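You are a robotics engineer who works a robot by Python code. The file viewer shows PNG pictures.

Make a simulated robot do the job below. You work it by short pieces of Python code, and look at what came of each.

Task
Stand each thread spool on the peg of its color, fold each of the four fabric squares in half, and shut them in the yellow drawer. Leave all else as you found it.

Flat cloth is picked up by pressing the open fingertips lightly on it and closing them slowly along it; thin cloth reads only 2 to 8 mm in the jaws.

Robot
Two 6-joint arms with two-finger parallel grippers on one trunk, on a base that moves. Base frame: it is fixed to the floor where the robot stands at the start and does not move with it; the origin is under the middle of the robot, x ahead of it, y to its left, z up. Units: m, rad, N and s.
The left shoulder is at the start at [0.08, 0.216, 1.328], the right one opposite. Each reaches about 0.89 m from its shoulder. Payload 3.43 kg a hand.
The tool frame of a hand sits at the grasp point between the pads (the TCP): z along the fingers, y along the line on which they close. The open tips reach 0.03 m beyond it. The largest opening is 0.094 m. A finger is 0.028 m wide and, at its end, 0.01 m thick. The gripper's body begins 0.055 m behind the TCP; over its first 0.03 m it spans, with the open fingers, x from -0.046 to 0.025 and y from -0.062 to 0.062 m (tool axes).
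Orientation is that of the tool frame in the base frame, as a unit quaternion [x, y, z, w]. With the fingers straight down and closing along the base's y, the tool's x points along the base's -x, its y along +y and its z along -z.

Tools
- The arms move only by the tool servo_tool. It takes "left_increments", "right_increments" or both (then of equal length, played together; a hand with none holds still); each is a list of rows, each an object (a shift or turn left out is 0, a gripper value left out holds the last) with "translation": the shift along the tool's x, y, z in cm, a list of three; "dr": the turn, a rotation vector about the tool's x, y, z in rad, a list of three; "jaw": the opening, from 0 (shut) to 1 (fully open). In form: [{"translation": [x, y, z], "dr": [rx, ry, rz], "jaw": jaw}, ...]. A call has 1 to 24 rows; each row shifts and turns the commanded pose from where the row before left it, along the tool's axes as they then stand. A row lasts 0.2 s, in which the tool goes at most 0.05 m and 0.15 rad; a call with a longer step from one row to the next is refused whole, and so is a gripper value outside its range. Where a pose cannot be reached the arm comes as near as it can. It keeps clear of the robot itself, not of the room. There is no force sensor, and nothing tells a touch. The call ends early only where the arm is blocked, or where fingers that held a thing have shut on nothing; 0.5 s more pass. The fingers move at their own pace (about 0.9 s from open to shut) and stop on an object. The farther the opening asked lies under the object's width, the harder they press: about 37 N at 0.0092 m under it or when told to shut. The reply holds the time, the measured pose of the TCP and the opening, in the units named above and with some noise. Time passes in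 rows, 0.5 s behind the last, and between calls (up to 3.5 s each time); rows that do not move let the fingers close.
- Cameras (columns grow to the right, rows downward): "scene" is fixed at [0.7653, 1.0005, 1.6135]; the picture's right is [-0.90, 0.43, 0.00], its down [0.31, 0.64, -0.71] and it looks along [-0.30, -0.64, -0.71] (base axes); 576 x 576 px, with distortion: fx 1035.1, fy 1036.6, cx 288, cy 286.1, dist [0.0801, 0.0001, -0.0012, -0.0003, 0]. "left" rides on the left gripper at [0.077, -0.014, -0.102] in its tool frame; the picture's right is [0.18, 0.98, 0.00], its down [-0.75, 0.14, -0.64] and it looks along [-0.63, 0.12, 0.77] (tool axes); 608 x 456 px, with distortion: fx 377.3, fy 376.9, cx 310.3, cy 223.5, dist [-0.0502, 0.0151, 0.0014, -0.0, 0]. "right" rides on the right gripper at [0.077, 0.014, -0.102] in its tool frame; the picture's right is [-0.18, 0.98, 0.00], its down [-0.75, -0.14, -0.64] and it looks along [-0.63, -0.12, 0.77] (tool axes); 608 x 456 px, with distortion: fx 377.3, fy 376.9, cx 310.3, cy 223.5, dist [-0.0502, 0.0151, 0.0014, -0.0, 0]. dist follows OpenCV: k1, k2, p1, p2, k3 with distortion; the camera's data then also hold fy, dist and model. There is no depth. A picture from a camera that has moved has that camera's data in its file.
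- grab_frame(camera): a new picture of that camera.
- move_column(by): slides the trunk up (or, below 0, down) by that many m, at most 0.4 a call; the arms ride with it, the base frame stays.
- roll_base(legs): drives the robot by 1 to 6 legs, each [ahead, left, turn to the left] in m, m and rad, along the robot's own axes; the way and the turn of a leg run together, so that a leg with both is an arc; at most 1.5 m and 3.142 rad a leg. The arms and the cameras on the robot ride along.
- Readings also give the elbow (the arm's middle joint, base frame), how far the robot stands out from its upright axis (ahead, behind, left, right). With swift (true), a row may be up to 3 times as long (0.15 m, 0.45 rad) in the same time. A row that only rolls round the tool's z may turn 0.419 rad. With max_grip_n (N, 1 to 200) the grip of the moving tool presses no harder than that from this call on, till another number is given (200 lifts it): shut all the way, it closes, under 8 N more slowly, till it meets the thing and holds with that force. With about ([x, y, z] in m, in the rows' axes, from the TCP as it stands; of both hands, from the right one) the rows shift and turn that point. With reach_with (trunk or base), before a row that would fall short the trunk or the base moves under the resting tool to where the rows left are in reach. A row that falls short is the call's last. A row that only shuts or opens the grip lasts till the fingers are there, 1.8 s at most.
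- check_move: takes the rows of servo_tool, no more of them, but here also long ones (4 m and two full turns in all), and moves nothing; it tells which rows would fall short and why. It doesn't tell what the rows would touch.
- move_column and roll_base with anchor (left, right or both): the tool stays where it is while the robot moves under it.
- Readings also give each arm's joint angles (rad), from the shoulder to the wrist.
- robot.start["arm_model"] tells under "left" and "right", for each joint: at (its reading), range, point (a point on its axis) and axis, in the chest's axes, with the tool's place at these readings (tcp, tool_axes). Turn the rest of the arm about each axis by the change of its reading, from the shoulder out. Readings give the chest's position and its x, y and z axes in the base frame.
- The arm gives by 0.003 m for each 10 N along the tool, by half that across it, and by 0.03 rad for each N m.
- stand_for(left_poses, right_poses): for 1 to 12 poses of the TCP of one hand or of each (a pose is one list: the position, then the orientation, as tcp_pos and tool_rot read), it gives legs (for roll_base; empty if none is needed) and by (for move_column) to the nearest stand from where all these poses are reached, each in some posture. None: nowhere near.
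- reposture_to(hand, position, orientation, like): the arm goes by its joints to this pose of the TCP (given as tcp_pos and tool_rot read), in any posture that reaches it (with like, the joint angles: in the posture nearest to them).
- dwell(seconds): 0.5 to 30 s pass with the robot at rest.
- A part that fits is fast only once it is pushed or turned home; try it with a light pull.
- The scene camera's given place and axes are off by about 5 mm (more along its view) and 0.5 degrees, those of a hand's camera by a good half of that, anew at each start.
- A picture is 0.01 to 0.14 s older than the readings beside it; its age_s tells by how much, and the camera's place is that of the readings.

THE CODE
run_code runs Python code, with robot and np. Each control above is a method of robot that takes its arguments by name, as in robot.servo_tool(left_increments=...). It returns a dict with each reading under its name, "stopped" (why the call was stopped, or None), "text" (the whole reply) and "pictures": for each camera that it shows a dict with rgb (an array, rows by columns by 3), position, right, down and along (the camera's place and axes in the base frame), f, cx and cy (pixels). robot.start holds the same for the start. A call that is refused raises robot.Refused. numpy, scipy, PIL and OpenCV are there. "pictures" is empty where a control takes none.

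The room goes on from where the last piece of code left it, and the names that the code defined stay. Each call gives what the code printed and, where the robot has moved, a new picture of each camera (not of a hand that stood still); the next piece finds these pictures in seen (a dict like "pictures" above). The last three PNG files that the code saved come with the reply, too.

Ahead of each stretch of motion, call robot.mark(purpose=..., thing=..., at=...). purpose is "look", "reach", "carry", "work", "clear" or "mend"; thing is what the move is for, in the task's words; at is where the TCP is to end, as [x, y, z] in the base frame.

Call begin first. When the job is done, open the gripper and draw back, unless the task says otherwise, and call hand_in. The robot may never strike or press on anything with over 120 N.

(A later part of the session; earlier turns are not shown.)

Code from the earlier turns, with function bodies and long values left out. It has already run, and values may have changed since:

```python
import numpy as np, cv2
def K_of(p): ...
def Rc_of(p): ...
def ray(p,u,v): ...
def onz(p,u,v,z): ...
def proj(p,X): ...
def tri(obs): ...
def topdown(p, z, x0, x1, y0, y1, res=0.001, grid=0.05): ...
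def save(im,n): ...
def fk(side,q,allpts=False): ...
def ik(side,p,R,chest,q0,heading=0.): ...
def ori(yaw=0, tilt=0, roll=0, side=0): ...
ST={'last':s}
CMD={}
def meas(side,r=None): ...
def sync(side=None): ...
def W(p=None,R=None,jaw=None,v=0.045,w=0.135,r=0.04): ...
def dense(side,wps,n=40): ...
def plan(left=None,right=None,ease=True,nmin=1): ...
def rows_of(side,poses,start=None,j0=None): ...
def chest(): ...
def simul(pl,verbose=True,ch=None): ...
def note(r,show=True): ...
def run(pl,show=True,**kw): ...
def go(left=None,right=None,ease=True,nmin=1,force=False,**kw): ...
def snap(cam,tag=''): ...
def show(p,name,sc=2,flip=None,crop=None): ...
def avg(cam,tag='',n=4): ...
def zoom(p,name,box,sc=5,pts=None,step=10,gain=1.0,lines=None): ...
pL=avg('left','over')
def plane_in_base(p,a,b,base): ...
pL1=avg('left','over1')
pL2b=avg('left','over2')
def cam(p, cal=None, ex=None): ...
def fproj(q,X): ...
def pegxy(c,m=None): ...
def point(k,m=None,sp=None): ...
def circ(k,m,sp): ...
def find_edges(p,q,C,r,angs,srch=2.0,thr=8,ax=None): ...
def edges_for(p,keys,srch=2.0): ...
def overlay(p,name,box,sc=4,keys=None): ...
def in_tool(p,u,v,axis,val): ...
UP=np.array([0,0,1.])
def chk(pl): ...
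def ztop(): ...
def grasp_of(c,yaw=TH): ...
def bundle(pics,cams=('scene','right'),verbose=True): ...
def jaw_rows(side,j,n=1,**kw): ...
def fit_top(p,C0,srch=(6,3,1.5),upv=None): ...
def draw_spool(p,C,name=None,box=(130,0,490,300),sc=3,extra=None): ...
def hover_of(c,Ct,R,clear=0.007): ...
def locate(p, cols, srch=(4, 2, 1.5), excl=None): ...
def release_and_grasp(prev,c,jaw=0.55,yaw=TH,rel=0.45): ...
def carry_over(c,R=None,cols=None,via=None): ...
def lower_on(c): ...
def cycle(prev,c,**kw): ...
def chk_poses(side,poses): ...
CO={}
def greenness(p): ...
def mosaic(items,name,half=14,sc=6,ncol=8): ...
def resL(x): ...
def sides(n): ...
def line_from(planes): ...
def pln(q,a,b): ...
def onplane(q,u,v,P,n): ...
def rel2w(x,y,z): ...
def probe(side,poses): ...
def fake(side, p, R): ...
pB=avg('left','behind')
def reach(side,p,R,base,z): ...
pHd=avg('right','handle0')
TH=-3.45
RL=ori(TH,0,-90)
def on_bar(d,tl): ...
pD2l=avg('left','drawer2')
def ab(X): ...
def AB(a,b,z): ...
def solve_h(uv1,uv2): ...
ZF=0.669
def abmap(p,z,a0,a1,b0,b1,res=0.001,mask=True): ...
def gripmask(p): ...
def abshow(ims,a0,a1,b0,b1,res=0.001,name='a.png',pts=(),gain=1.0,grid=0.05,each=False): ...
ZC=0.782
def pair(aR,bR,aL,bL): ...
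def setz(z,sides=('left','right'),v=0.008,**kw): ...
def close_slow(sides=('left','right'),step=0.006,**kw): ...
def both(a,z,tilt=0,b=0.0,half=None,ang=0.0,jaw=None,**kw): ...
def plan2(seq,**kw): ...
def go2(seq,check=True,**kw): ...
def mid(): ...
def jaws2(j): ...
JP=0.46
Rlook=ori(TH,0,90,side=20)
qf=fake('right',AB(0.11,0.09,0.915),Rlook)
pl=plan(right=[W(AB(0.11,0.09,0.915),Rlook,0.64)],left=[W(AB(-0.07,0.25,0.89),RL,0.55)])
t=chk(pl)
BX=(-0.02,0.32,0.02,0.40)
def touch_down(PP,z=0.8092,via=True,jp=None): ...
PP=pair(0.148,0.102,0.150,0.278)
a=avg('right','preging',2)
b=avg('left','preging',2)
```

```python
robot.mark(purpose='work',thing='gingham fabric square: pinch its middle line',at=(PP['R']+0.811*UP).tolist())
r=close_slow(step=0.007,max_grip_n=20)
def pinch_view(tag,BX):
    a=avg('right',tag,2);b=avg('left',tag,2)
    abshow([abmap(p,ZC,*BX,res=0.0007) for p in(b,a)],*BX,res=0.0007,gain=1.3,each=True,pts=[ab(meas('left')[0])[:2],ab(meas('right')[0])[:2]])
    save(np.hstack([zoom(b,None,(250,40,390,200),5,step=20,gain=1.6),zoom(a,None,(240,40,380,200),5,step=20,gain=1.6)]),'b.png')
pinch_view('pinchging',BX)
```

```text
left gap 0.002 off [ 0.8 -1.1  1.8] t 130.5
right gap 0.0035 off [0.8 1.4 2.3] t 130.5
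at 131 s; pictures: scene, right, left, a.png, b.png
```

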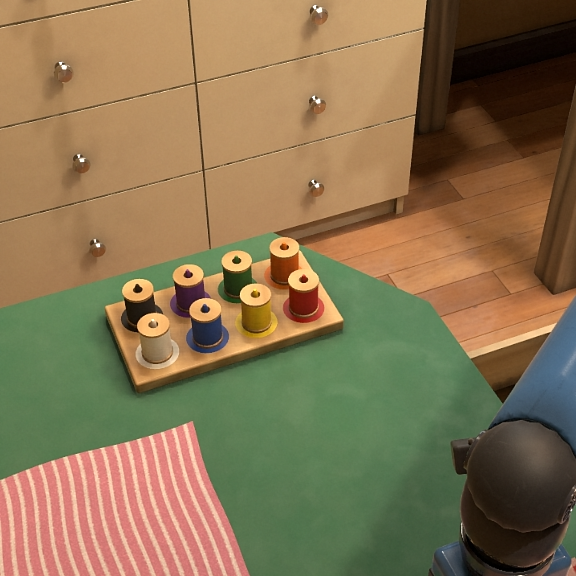

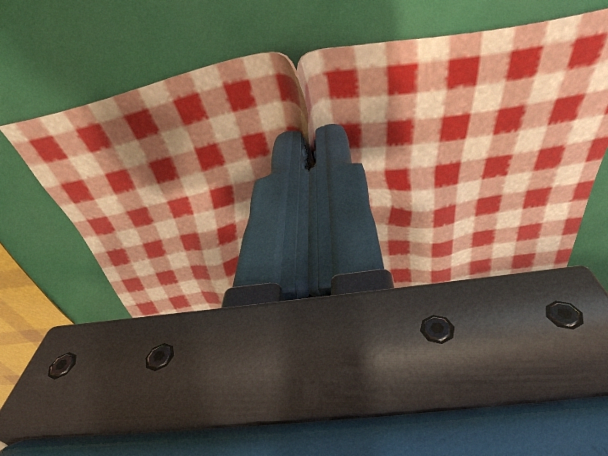

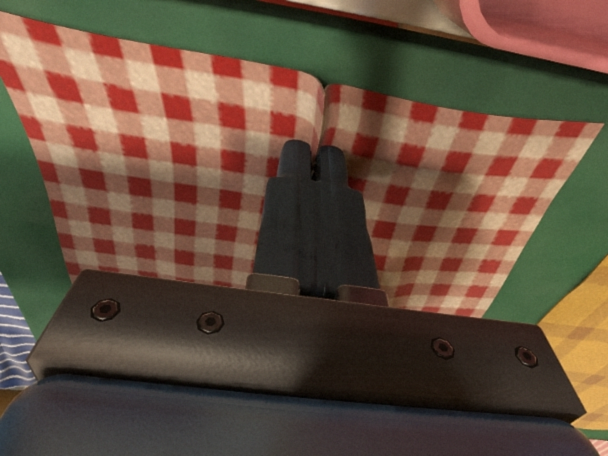

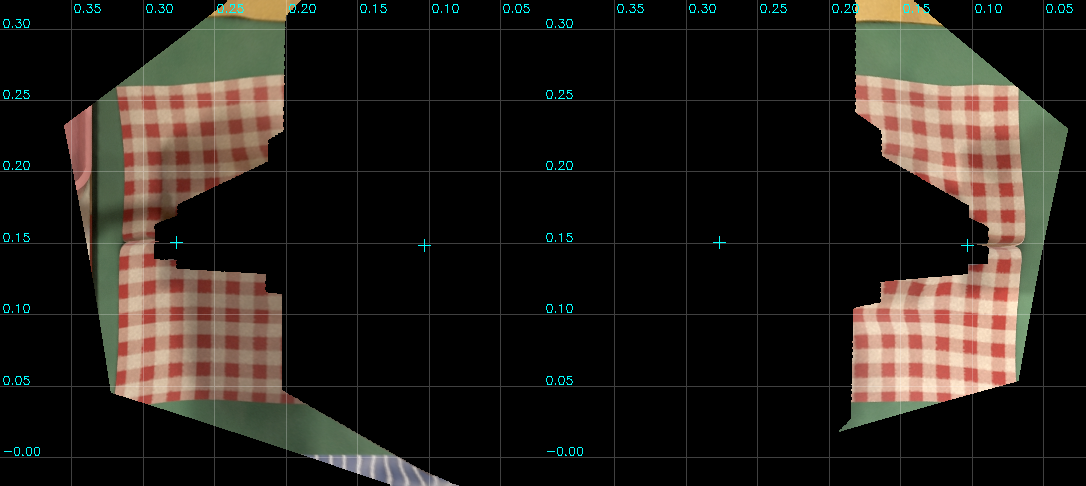

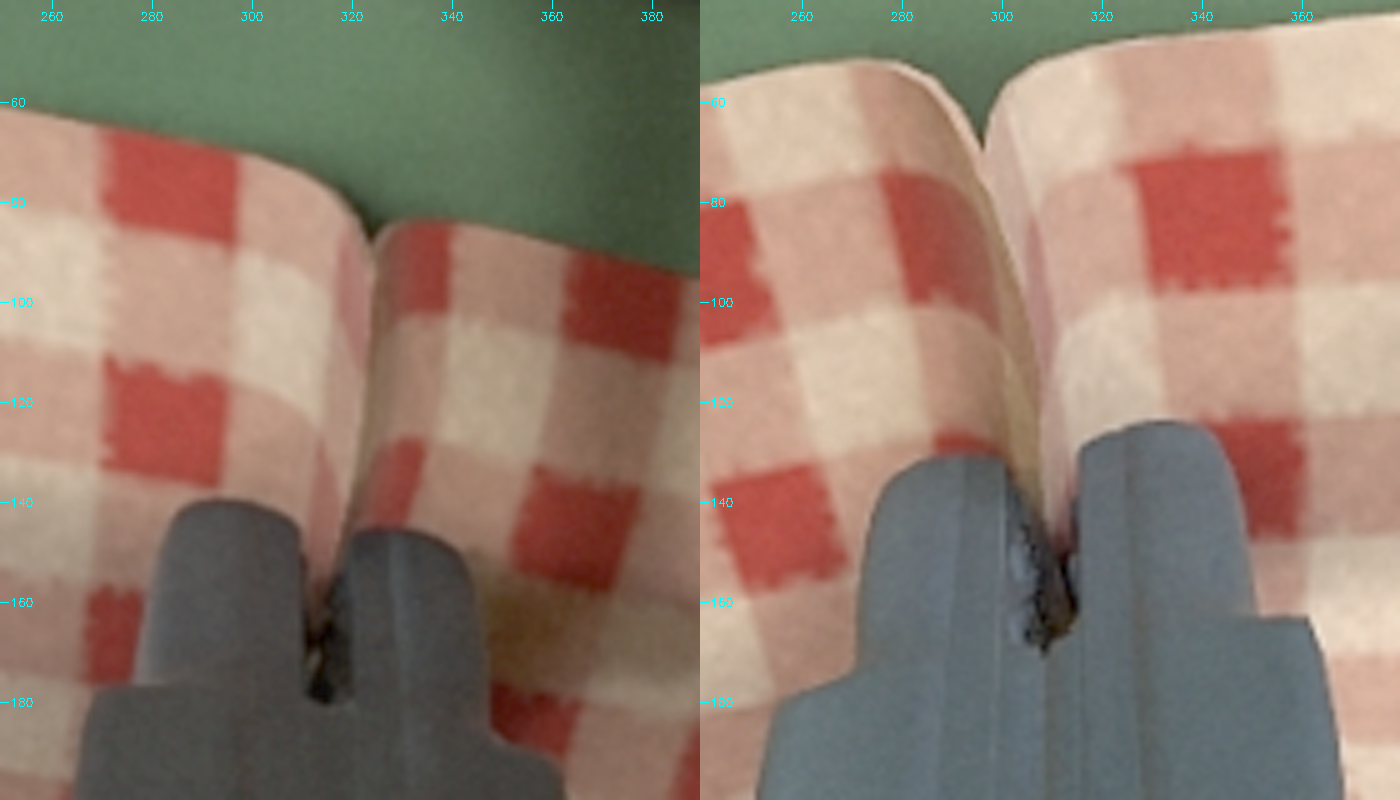

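```python
m,HALF,ang=mid();print(m,HALF,ang)
robot.mark(purpose='work',thing='gingham fabric square: lift by its middle line to fold it',at=AB(m[0],m[1]-HALF,0.93).tolist())
seq=[both(m[0],0.85,0,m[1],ang=ang,v=0.02),both(m[0],0.935,11,m[1],ang=ang,v=0.03,r=0.015),both(0.15,0.935,11,-0.03,v=0.035,r=0.015)]
go2(seq)
a=avg('right','liftging',2);b=avg('left','liftging',2)
```

```text
[0.149  0.19   0.8092] 0.08800568163476721 -0.6510603802294865
left t 134.1 tcp [0.4435 0.6445 0.9351] off mm [ 0.8 -0.4  0.1] rot off [-0.002  0.005 -0.007] gap 0.002
right t 134.1 tcp [0.4335 0.4688 0.9333] off mm [ 1.4 -0.4 -1.7] rot off [ 0.006  0.005 -0.   ] gap 0.002
at 134 s; pictures: scene, right, left
```

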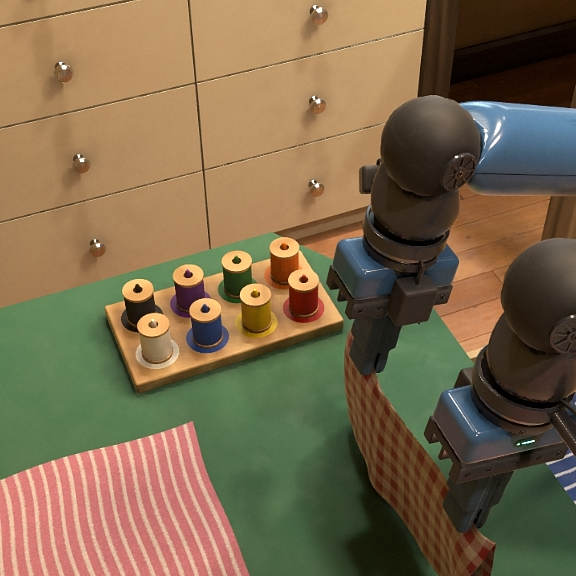

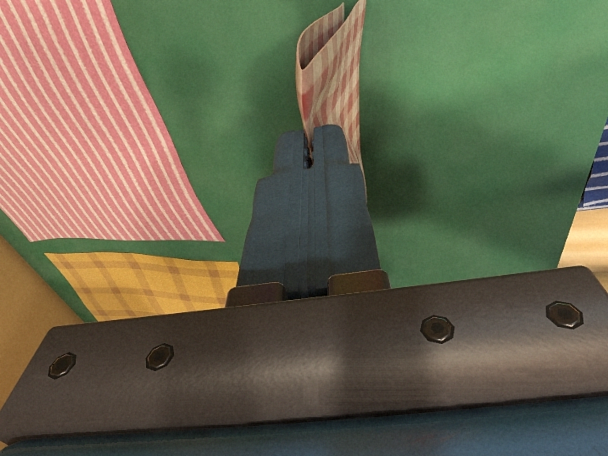

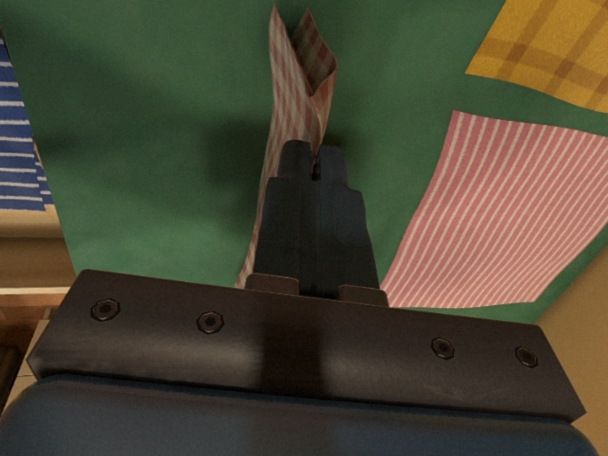

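```python
def stow(dz=0.0,da=0.0,b=-0.03,a0=0.10):
    return go2([both(a0,0.918,9,b,v=0.025),both(0.01,0.882,6,b,v=0.028),both(-0.058,0.842,5,b,v=0.028),both(-0.10,0.788+dz,4,b,v=0.022),both(-0.118+da,0.767+dz,3,b,v=0.014),both(-0.143+da,0.737+dz,3,b,v=0.015),both(-0.157+da,0.719+dz,3,b,v=0.015)])
robot.mark(purpose='carry',thing='folded gingham fabric square to the yellow drawer',at=AB(-0.157,-0.118,0.719).tolist())
stow()
a0=avg('right','downging',2);b0=avg('left','downging',2)
BD=(-0.22,0.02,-0.2,0.14)
abshow([abmap(p,ZF+0.007,*BD,res=0.0005) for p in(b0,a0)],*BD,res=0.0005,gain=1.3,each=True)
```

```text
left t 138.6 tcp [0.1356 0.6628 0.7201] off mm [-0.7 -0.5  1.1] rot off [ 0.    -0.    -0.003] gap 0.002
right t 138.6 tcp [0.1267 0.4875 0.7182] off mm [ 1.  -0.2 -0.8] rot off [ 0.003 -0.    -0.001] gap 0.002
at 139 s; pictures: scene, right, left, a.png
```

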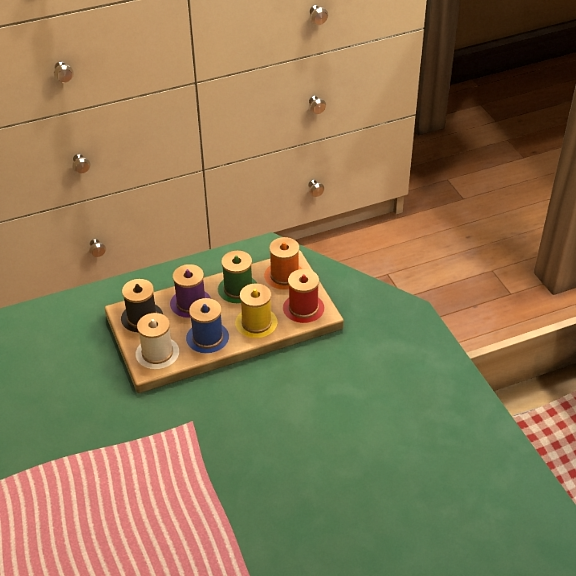

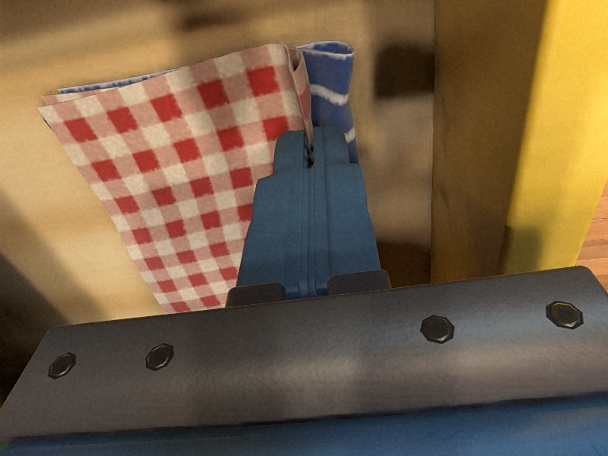

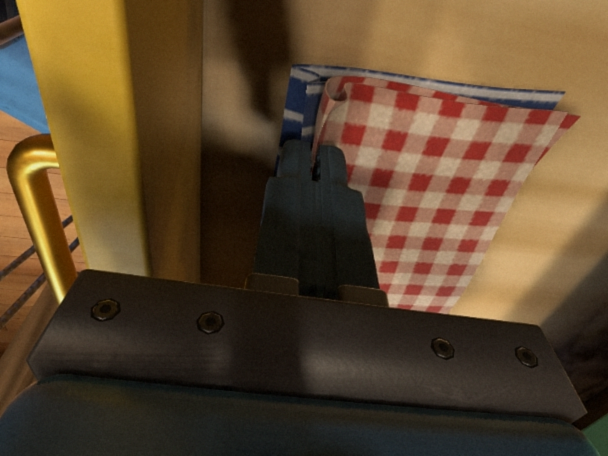

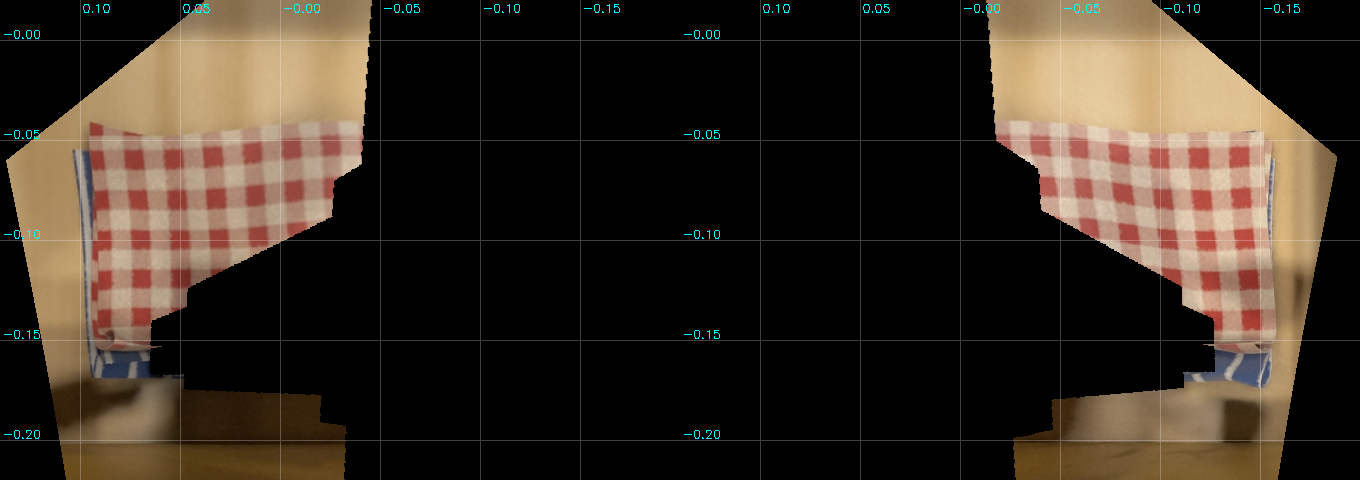

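```python
robot.mark(purpose='clear',thing='folded gingham fabric square',at=AB(-0.13,-0.12,0.86).tolist())
jaws2(0.25)
go2([both(-0.165,0.727,2,-0.03,v=0.012,r=0.006),both(-0.165,0.765,0,-0.03,v=0.03,r=0.02),both(-0.12,0.865,0,-0.02,half=0.10,jaw=0.8,v=0.04)])
a=avg('right','afterging');b=avg('left','afterging')
abshow([abmap(p,ZF+0.009,*BD,res=0.0005) for p in(b,a)],*BD,res=0.0005,gain=1.3,each=True)
RT=ori(TH,35);tipoff=0.03*RT[:,2]+0.014*RT[:,0];print(tipoff)
ZD=0.7812-tipoff[2]
def dragpose(a,b,z): return AB(a,b,z)-np.r_[tipoff[:2],0]
pl=plan(right=[W(dragpose(0.31,-0.085,0.865),RT,1.0,r=0.03),W(dragpose(0.325,-0.085,ZD+0.012),v=0.025)],left=[W(dragpose(0.31,0.198,0.865),RT,1.0,r=0.03),W(dragpose(0.325,0.198,ZD+0.012),v=0.025)])
simul(pl);print(chk(pl))
for sd,b_ in(('right',-0.085),('left',0.198)): print(ik(sd,dragpose(0.325,b_,ZD-0.002),RT,chest()[0],ST['last'][sd+'_joint angles'],chest()[1]))
```

```text
gaps 0.0241 0.0238
left t 141.1 tcp [0.1746 0.6831 0.8661] off mm [0.1 0.  1.1] rot off [-0.004  0.002 -0.002] gap 0.0748
right t 141.1 tcp [0.1631 0.4823 0.8636] off mm [ 0.6 -1.1 -1.4] rot off [ 0.004 -0.002  0.006] gap 0.0751
[ 0.0057 -0.0003 -0.0326]
left rows 15 err 0.0000 margin 0.126 jump 0.19 q [-0.07  0.65  0.    0.7  -0.07 -0.75  0.11]
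right rows 15 err 0.0000 margin 0.135 jump 0.22 q [-0.2   0.74  0.    0.54 -0.17 -0.69  0.29]
every row is in reach
(array([-0.1991,  0.8166,  0.    ,  0.3374, -0.2022, -0.5608,  0.3258]), 5.159695338342375e-12)
(array([-0.0664,  0.6845,  0.    ,  0.597 , -0.0717, -0.6733,  0.1202]), 2.6726247684728614e-13)
at 141 s; pictures: scene, right, left, a.png
```

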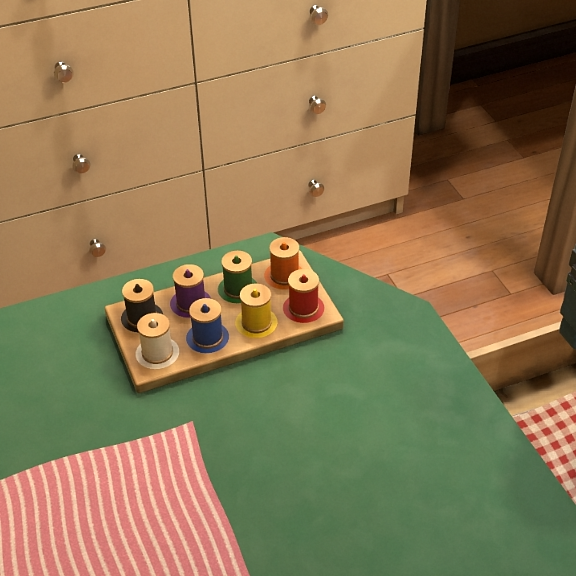

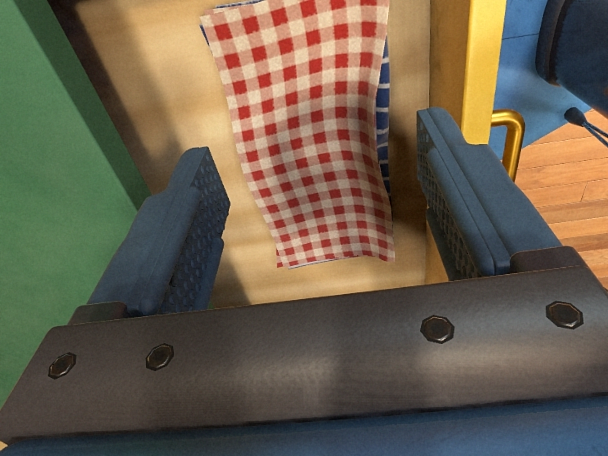

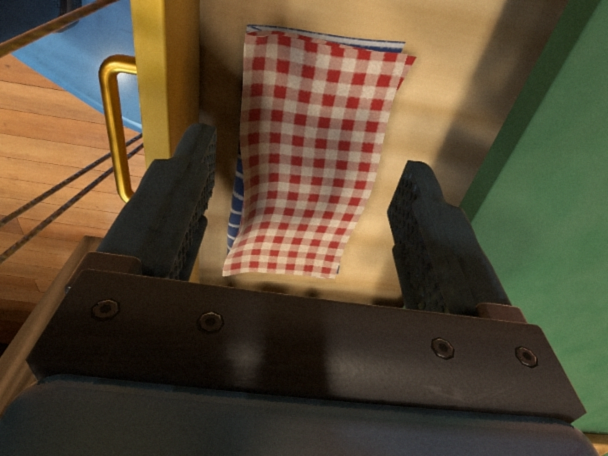

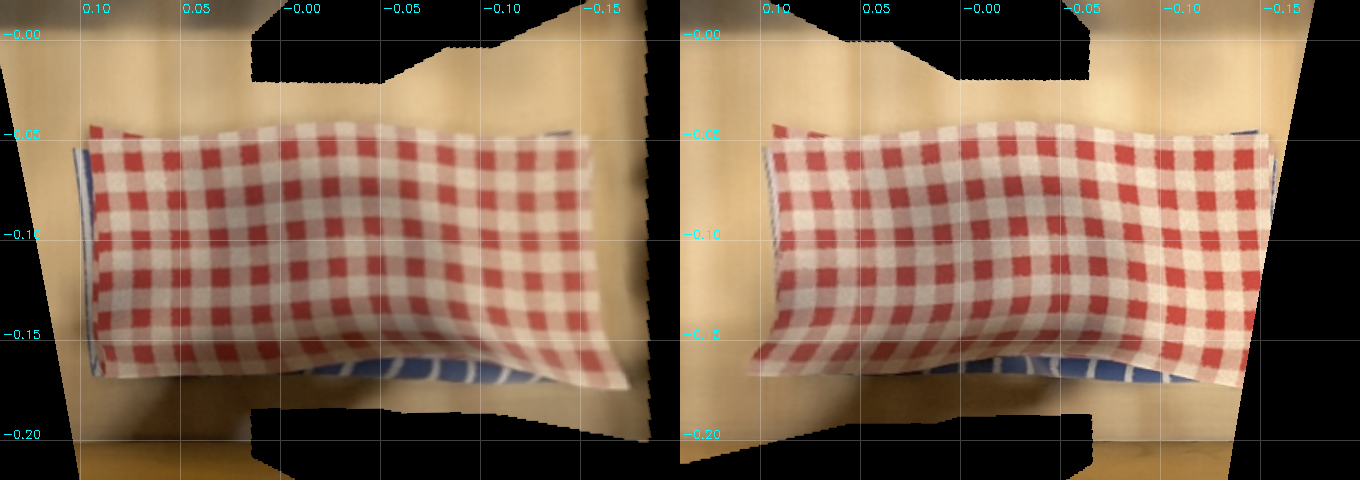

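```python
RT=ori(TH,40);tipoff=0.03*RT[:,2]+0.014*RT[:,0];ZD=0.7812-tipoff[2];print(tipoff,ZD)
BR,BL=-0.085,0.197
wl=lambda b_:[W(dragpose(0.305,b_,0.86),RT,1.0,r=0.03),W(dragpose(0.326,b_,ZD+0.008),v=0.025,r=0),W(dragpose(0.326,b_,ZD-0.0018),v=0.008)]
pl=plan(right=wl(BR),left=wl(BL));assert simul(pl);t=chk(pl);assert 'every row' in t,t
robot.mark(purpose='reach',thing='pink and yellow fabric squares',at=dragpose(0.326,BR,ZD).tolist())
run(pl)
a=avg('right','predrag',2);b=avg('left','predrag',2)
```

```text
[ 0.0085 -0.0005 -0.032 ] 0.8131803598291809
left rows 17 err 0.0000 margin 0.130 jump 0.19 q [-0.07  0.62  0.    0.69 -0.09 -0.61  0.14]
right rows 17 err 0.0000 margin 0.139 jump 0.22 q [-0.2   0.71  0.    0.52 -0.24 -0.55  0.35]
left t 145.0 tcp [0.6186 0.7731 0.813 ] off mm [ 0.4 -0.4  1.6] rot off [ 0.    -0.002 -0.006] gap 0.0937
right t 145.0 tcp [0.6034 0.4925 0.8137] off mm [2.1 0.4 2.3] rot off [ 0.001 -0.004  0.005] gap 0.0934
at 145 s; pictures: scene, right, left
```

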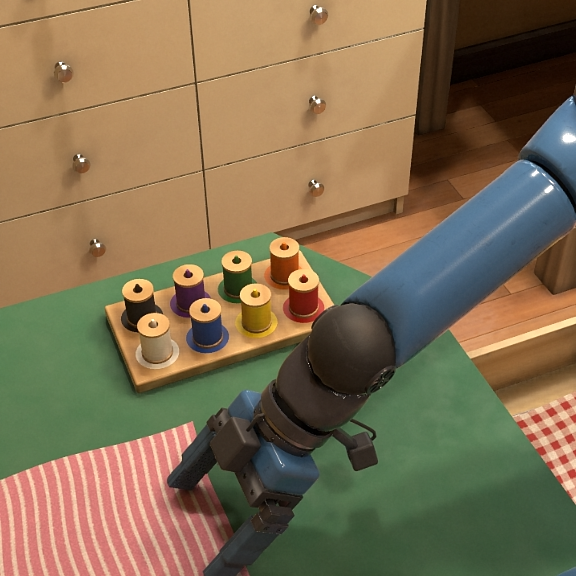

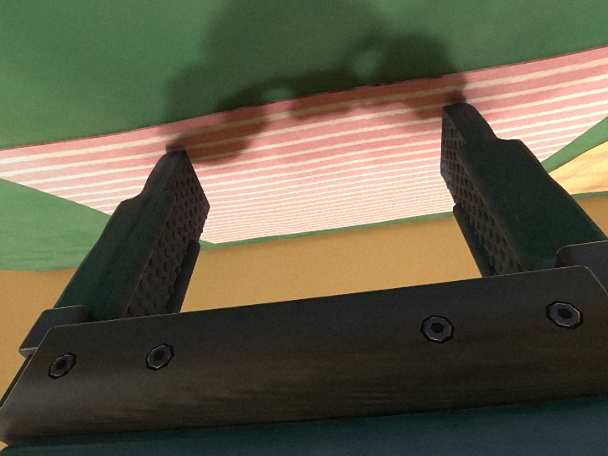

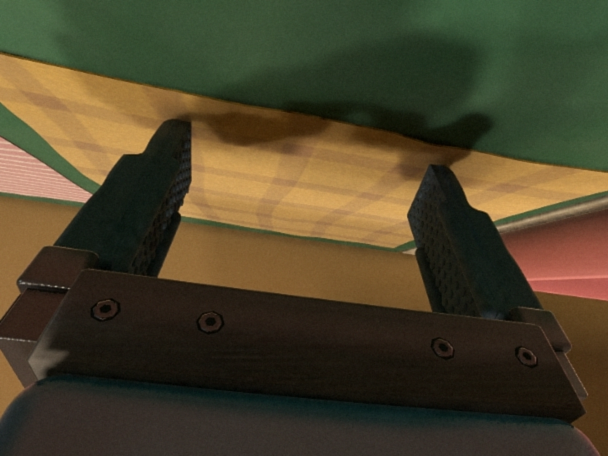

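```python
robot.mark(purpose='carry',thing='pink and yellow fabric squares: slide them into reach',at=dragpose(0.05,BR,ZD).tolist())
go(right=[W(dragpose(0.256,BR,ZD-0.0018),v=0.016)],left=[W(dragpose(0.256,BL,ZD-0.0018),v=0.016)])
```

```text
left t 146.6 tcp [0.5497 0.7776 0.813 ] off mm [ 1.4 -0.2  1.6] rot off [ 0.    -0.002 -0.006] gap 0.0937
right t 146.6 tcp [0.5351 0.4965 0.8138] off mm [3.7 0.2 2.4] rot off [ 0.001 -0.011  0.01 ] gap 0.0934
at 147 s; pictures: scene, right, left
```

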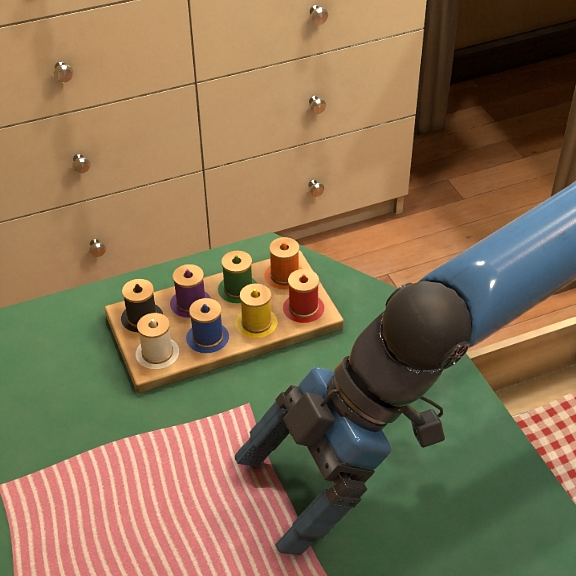

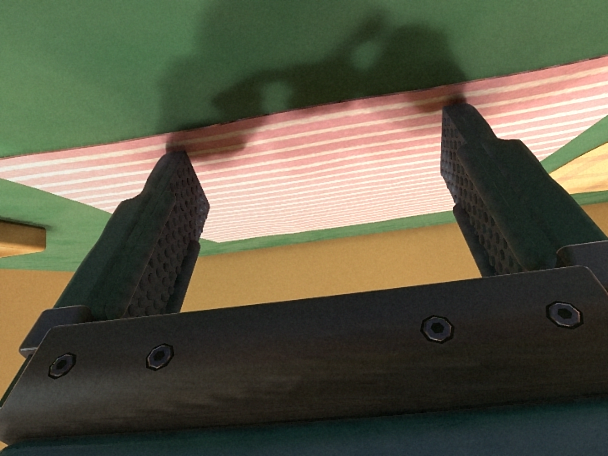

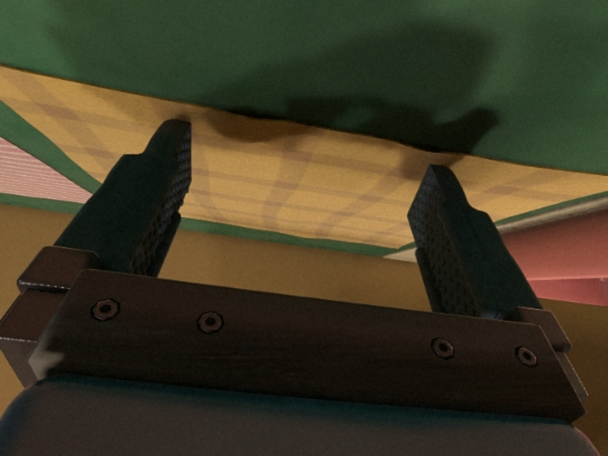

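```python
go(right=[W(dragpose(0.042,BR,ZD-0.0018),v=0.02)],left=[W(dragpose(0.042,BL,ZD-0.0018),v=0.02)])
a=avg('right','dragged',2);b=avg('left','dragged',2);c=avg('scene','dragged',2)
BX=(-0.02,0.36,-0.26,0.36)
abshow([abmap(p,ZC,*BX,res=0.0007) for p in(a,b,c)],*BX,res=0.0007,gain=1.3)
```

```text
left t 149.4 tcp [0.3358 0.7906 0.8131] off mm [ 1.1 -0.   1.7] rot off [-0.001 -0.002 -0.006] gap 0.0937
right t 149.4 tcp [0.3223 0.5092 0.8138] off mm [4.5 0.1 2.4] rot off [ 0.    -0.013  0.012] gap 0.0931
at 149 s; pictures: scene, right, left, a.png
```

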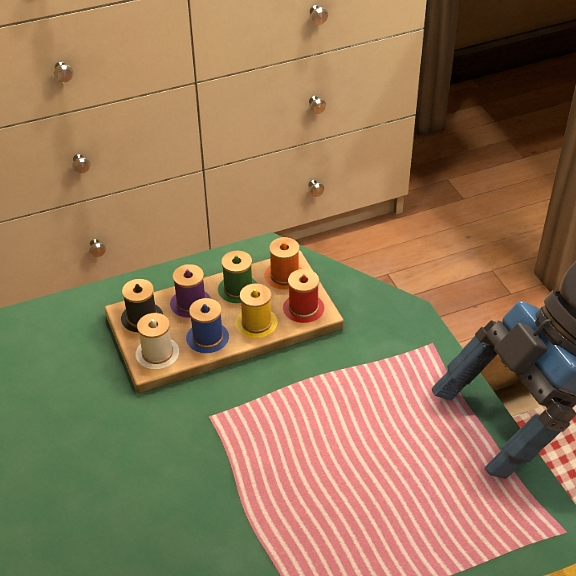

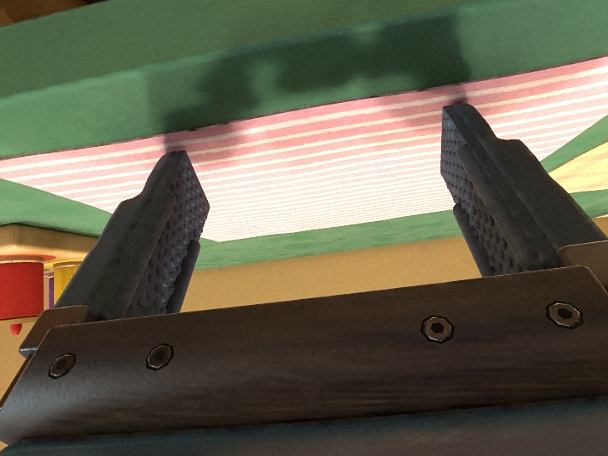

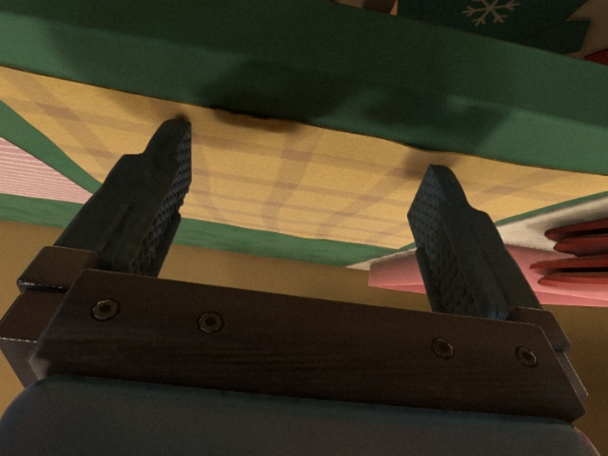

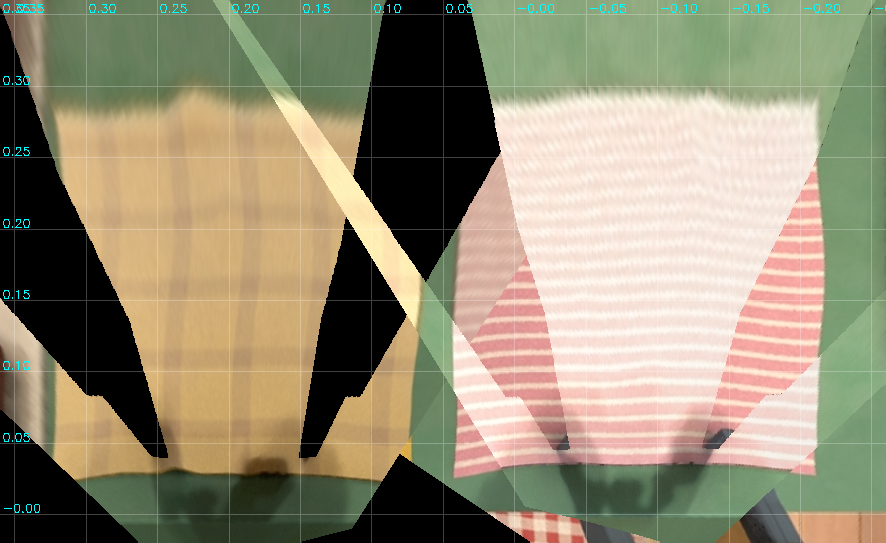

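```python
BX=(-0.01,0.33,-0.25,0.10)
qs=cam(c)
print([ab(onz(qs,*uv,ZC))[:2] for uv in[(433,344.5),(566,532),(209,416)]])
abshow([abmap(c,ZC,*BX,res=0.0004)],*BX,res=0.0004,gain=1.2,grid=0.025)
```

```text
[array([ 0.0284, -0.2074]), array([0.0264, 0.0426]), array([ 0.2834, -0.2097])]
at 149 s; pictures: a.png
```

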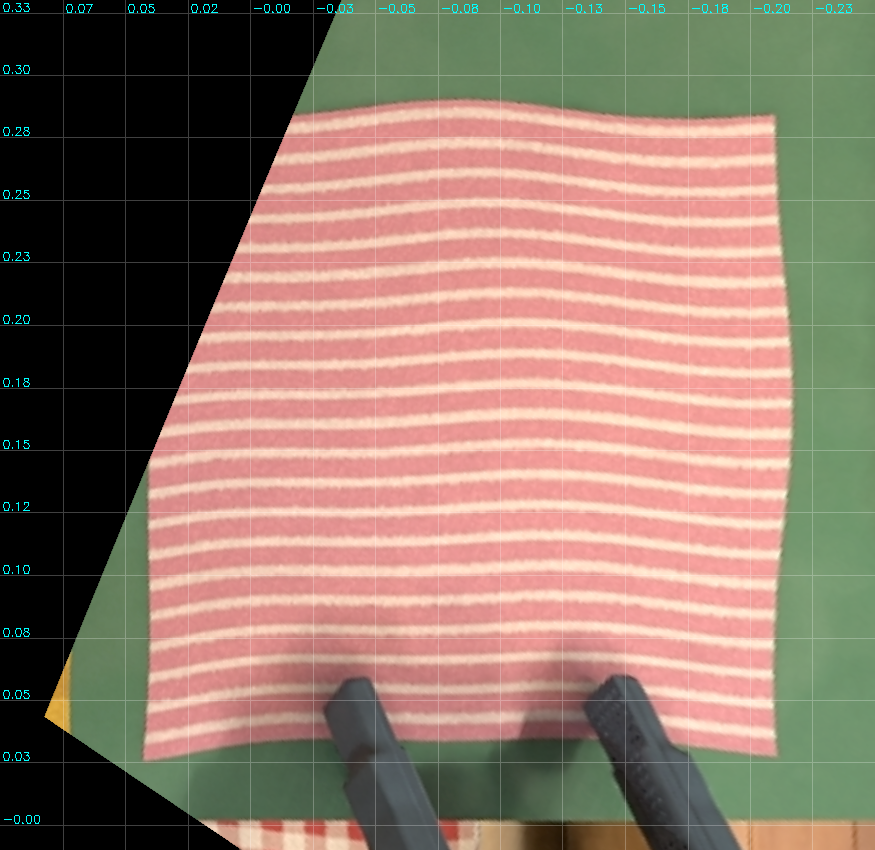

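```python
PP=pair(0.158,-0.1745,0.158,0.0015)
def wl(k,sd,z=0.8092): return [W(CMD[sd][0]+0.04*UP,v=0.025,r=0.02),W(PP[k]+0.855*UP,PP['R'+k],JP,r=0.02,w=0.145),W(PP[k]+0.818*UP,v=0.025,r=0),W(PP[k]+z*UP,v=0.008)]
pl=plan(left=wl('L','left'),right=wl('R','right'));assert simul(pl);t=chk(pl);assert 'every row' in t,t
robot.mark(purpose='reach',thing='pink striped fabric square',at=(PP['R']+0.811*UP).tolist())
run(pl)
a=avg('right','prepink',2);b=avg('left','prepink',2)
BX=(-0.02,0.32,-0.26,0.10)
abshow([abmap(p,ZC,*BX,res=0.0007) for p in(b,a)],*BX,res=0.0007,gain=1.3,each=True,pts=[ab(meas('left')[0])[:2],ab(meas('right')[0])[:2]])
```

```text
left rows 17 err 0.0000 margin 0.405 jump 0.17 q [-0.43  0.66  0.    0.75  0.   -1.41 -1.13]
right rows 17 err 0.0000 margin 0.309 jump 0.23 q [-0.04  0.46  0.    1.1  -0.   -1.56 -1.54]
left t 153.1 tcp [0.4465 0.5881 0.8111] off mm [-0.8  0.1  1.9] rot off [-0.003  0.     0.001] gap 0.0435
right t 153.1 tcp [0.4379 0.4121 0.8115] off mm [ 1.2 -0.2  2.3] rot off [-0.    -0.003  0.004] gap 0.0429
at 153 s; pictures: scene, right, left, a.png
```

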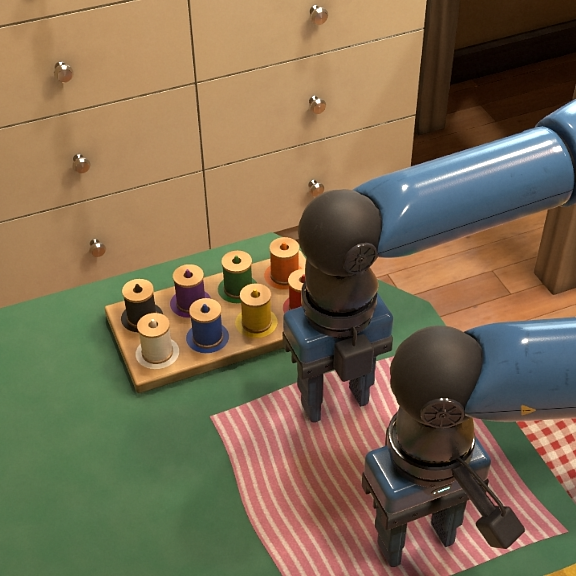

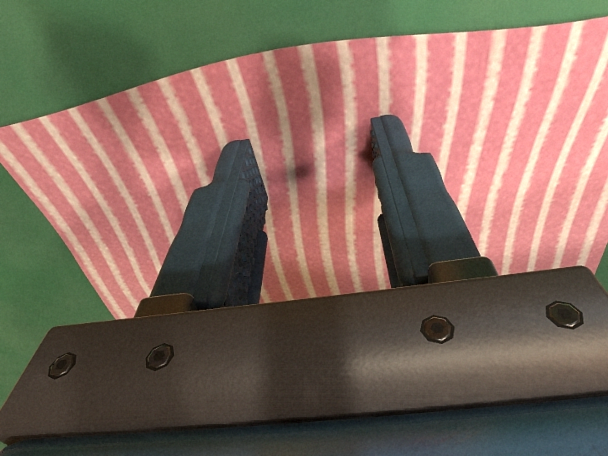

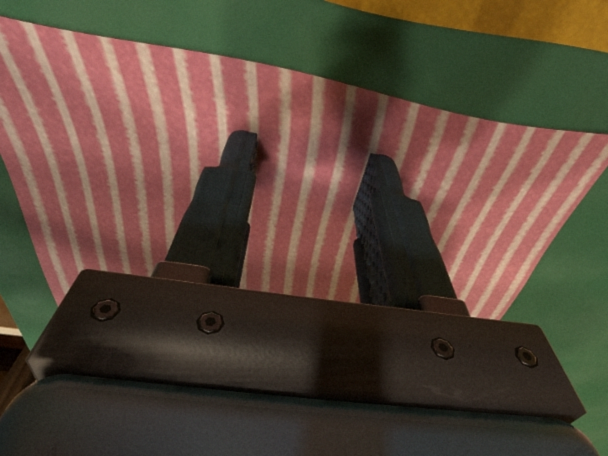

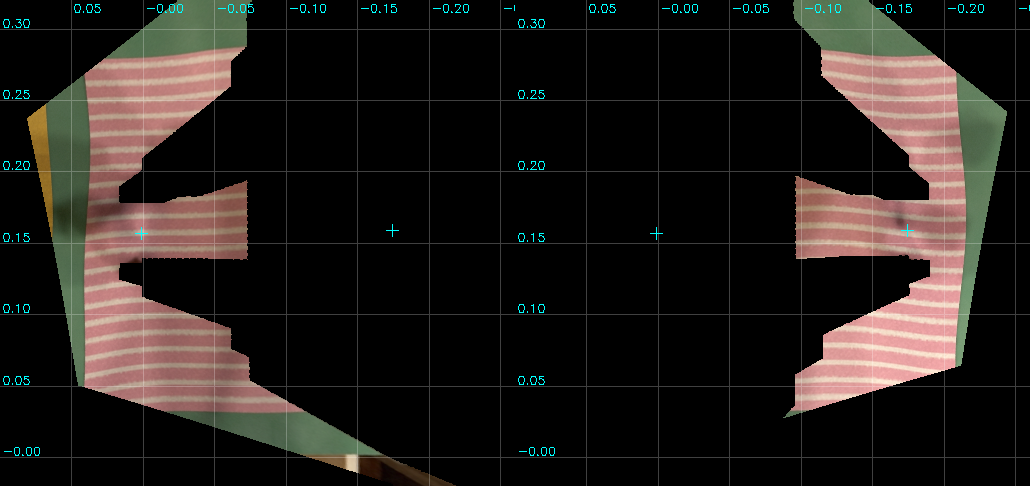

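```python
robot.mark(purpose='work',thing='pink striped fabric square: pinch its middle line',at=(PP['R']+0.811*UP).tolist())
r=close_slow(step=0.007,max_grip_n=20)
pinch_view('pinchpink',BX)
```

```text
left gap 0.0017 off [-1.1  0.   1.9] t 163.0
right gap 0.002 off [1.9 0.2 2.3] t 163.0
at 163 s; pictures: scene, right, left, a.png, b.png
```

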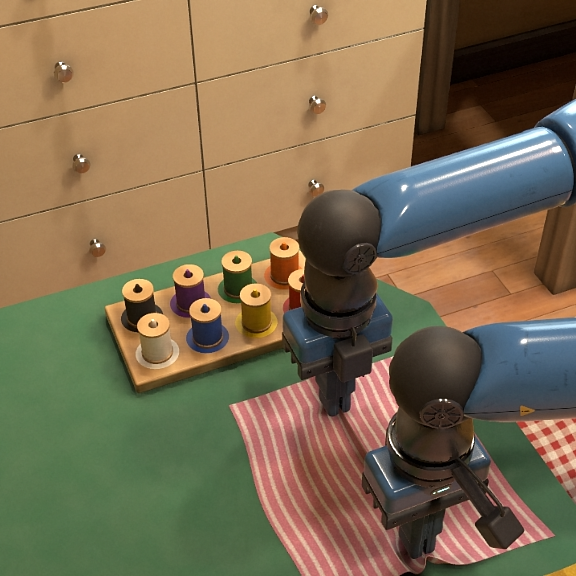

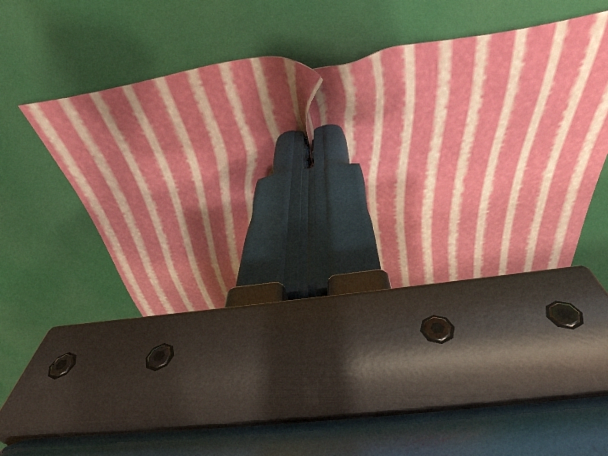

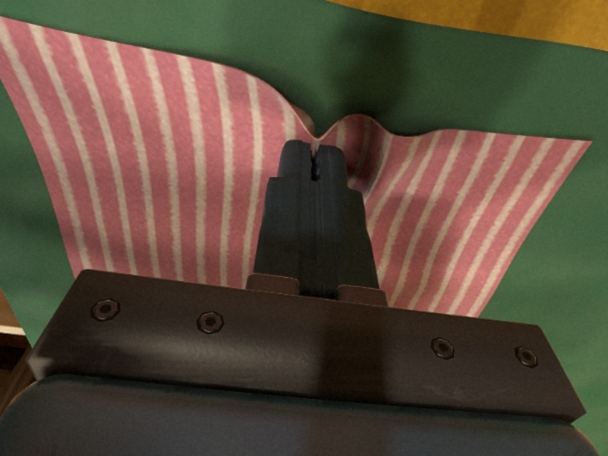

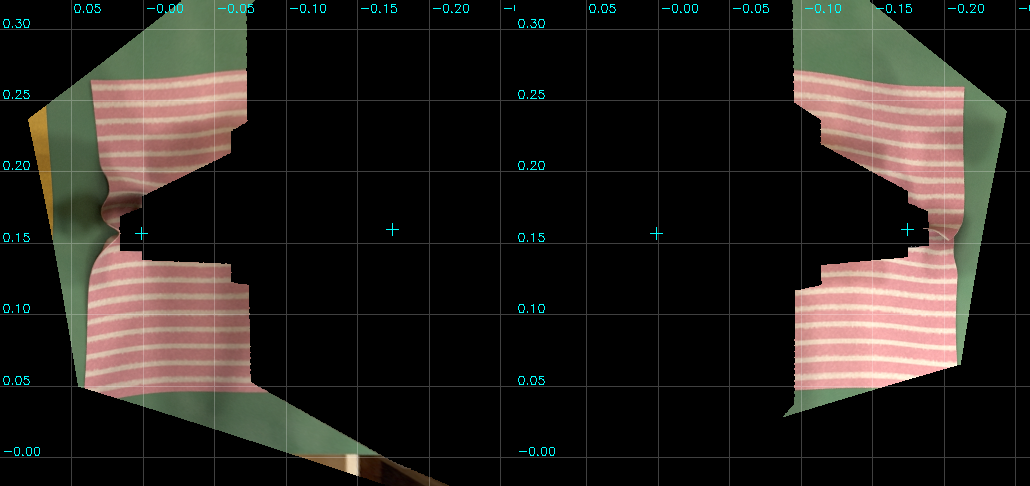

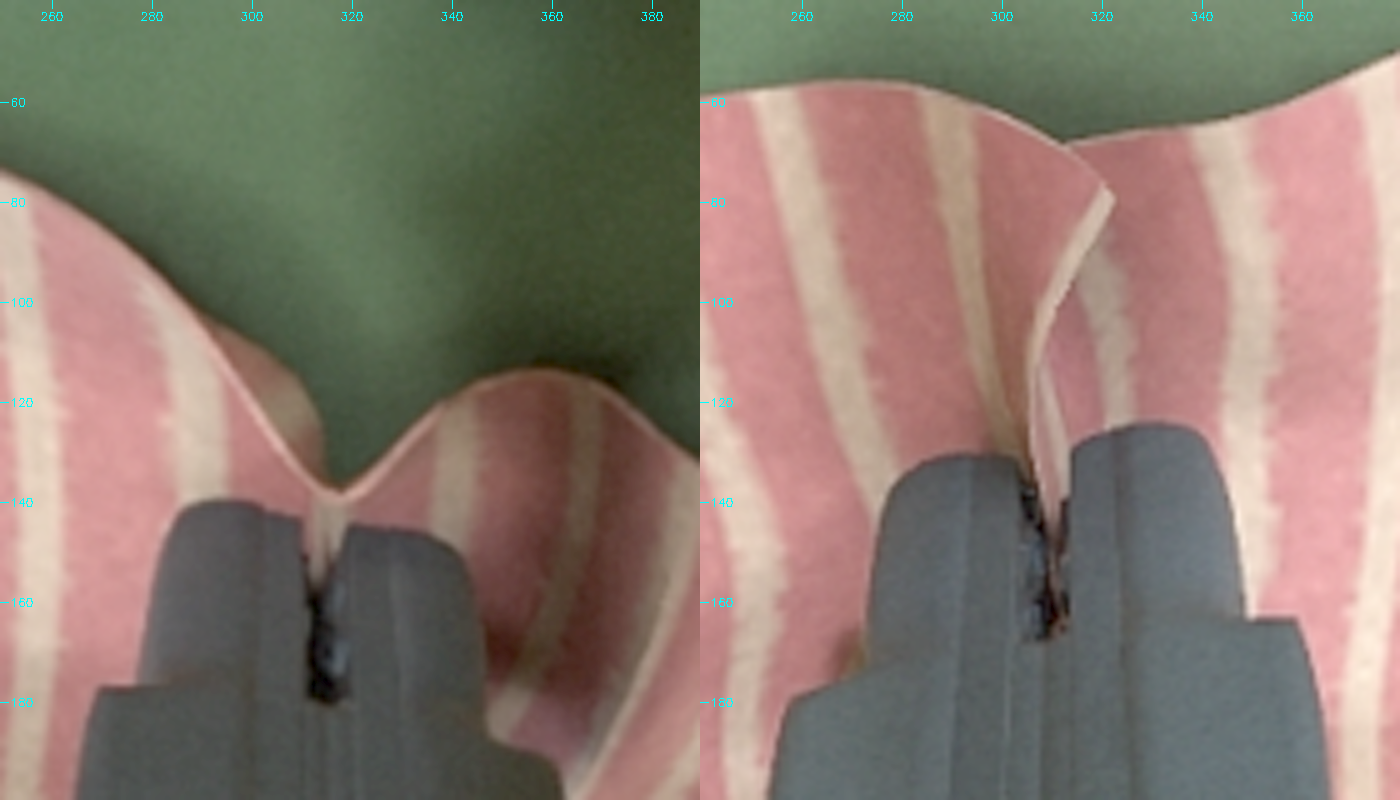

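```python
m,HALF,ang=mid();print(m,HALF,ang)
robot.mark(purpose='work',thing='pink striped fabric square: lift by its middle line to fold it',at=AB(m[0],-0.035-HALF,0.93).tolist())
go2([both(m[0],0.85,0,m[1],ang=ang,v=0.02),both(m[0],0.935,11,m[1],ang=ang,v=0.03,r=0.015),both(0.15,0.935,11,-0.035,v=0.03,r=0.015)])
a=avg('right','liftpink',2);b=avg('left','liftpink',2)
```

```text
[ 0.158  -0.0865  0.8092] 0.08799999999999998 -0.0
left t 165.1 tcp [0.4426 0.6393 0.9351] off mm [ 0.2 -0.6  0.1] rot off [-0.001  0.004  0.002] gap 0.0017
right t 165.1 tcp [0.4329 0.4638 0.9338] off mm [ 1.1 -0.4 -1.2] rot off [0.003 0.002 0.001] gap 0.002
at 166 s; pictures: scene, right, left
```

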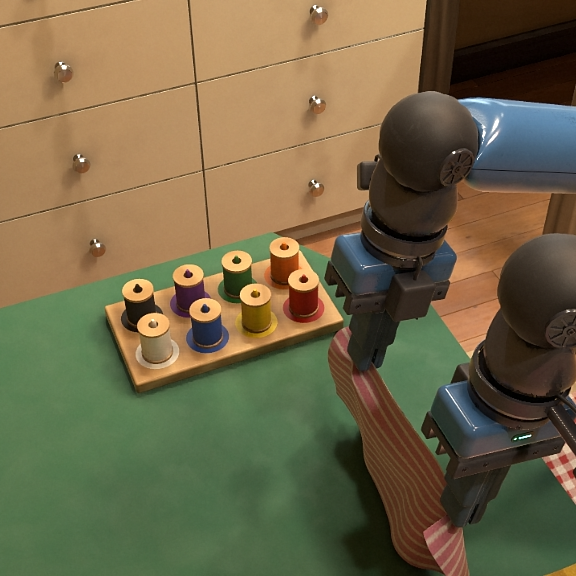

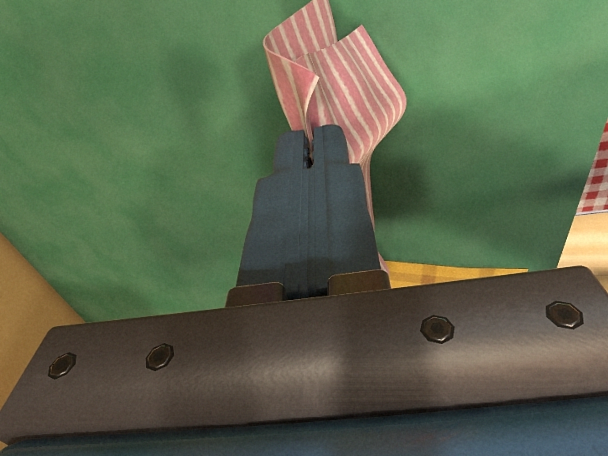

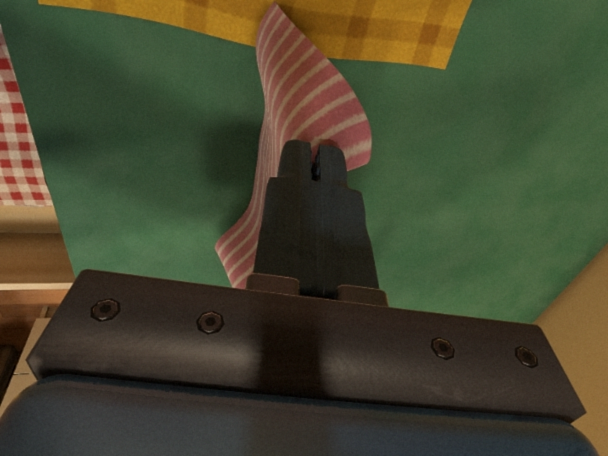

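```python
c=avg('scene','liftpink')
save(np.hstack([zoom(b,None,(200,0,400,300),3,step=20,gain=1.5),zoom(a,None,(230,0,430,300),3,step=20,gain=1.2)]),'a.png')
zoom(c,'b.png',(300,300,520,576),4,step=50,gain=1.4)
```

```text
at 167 s; pictures: a.png, b.png
```

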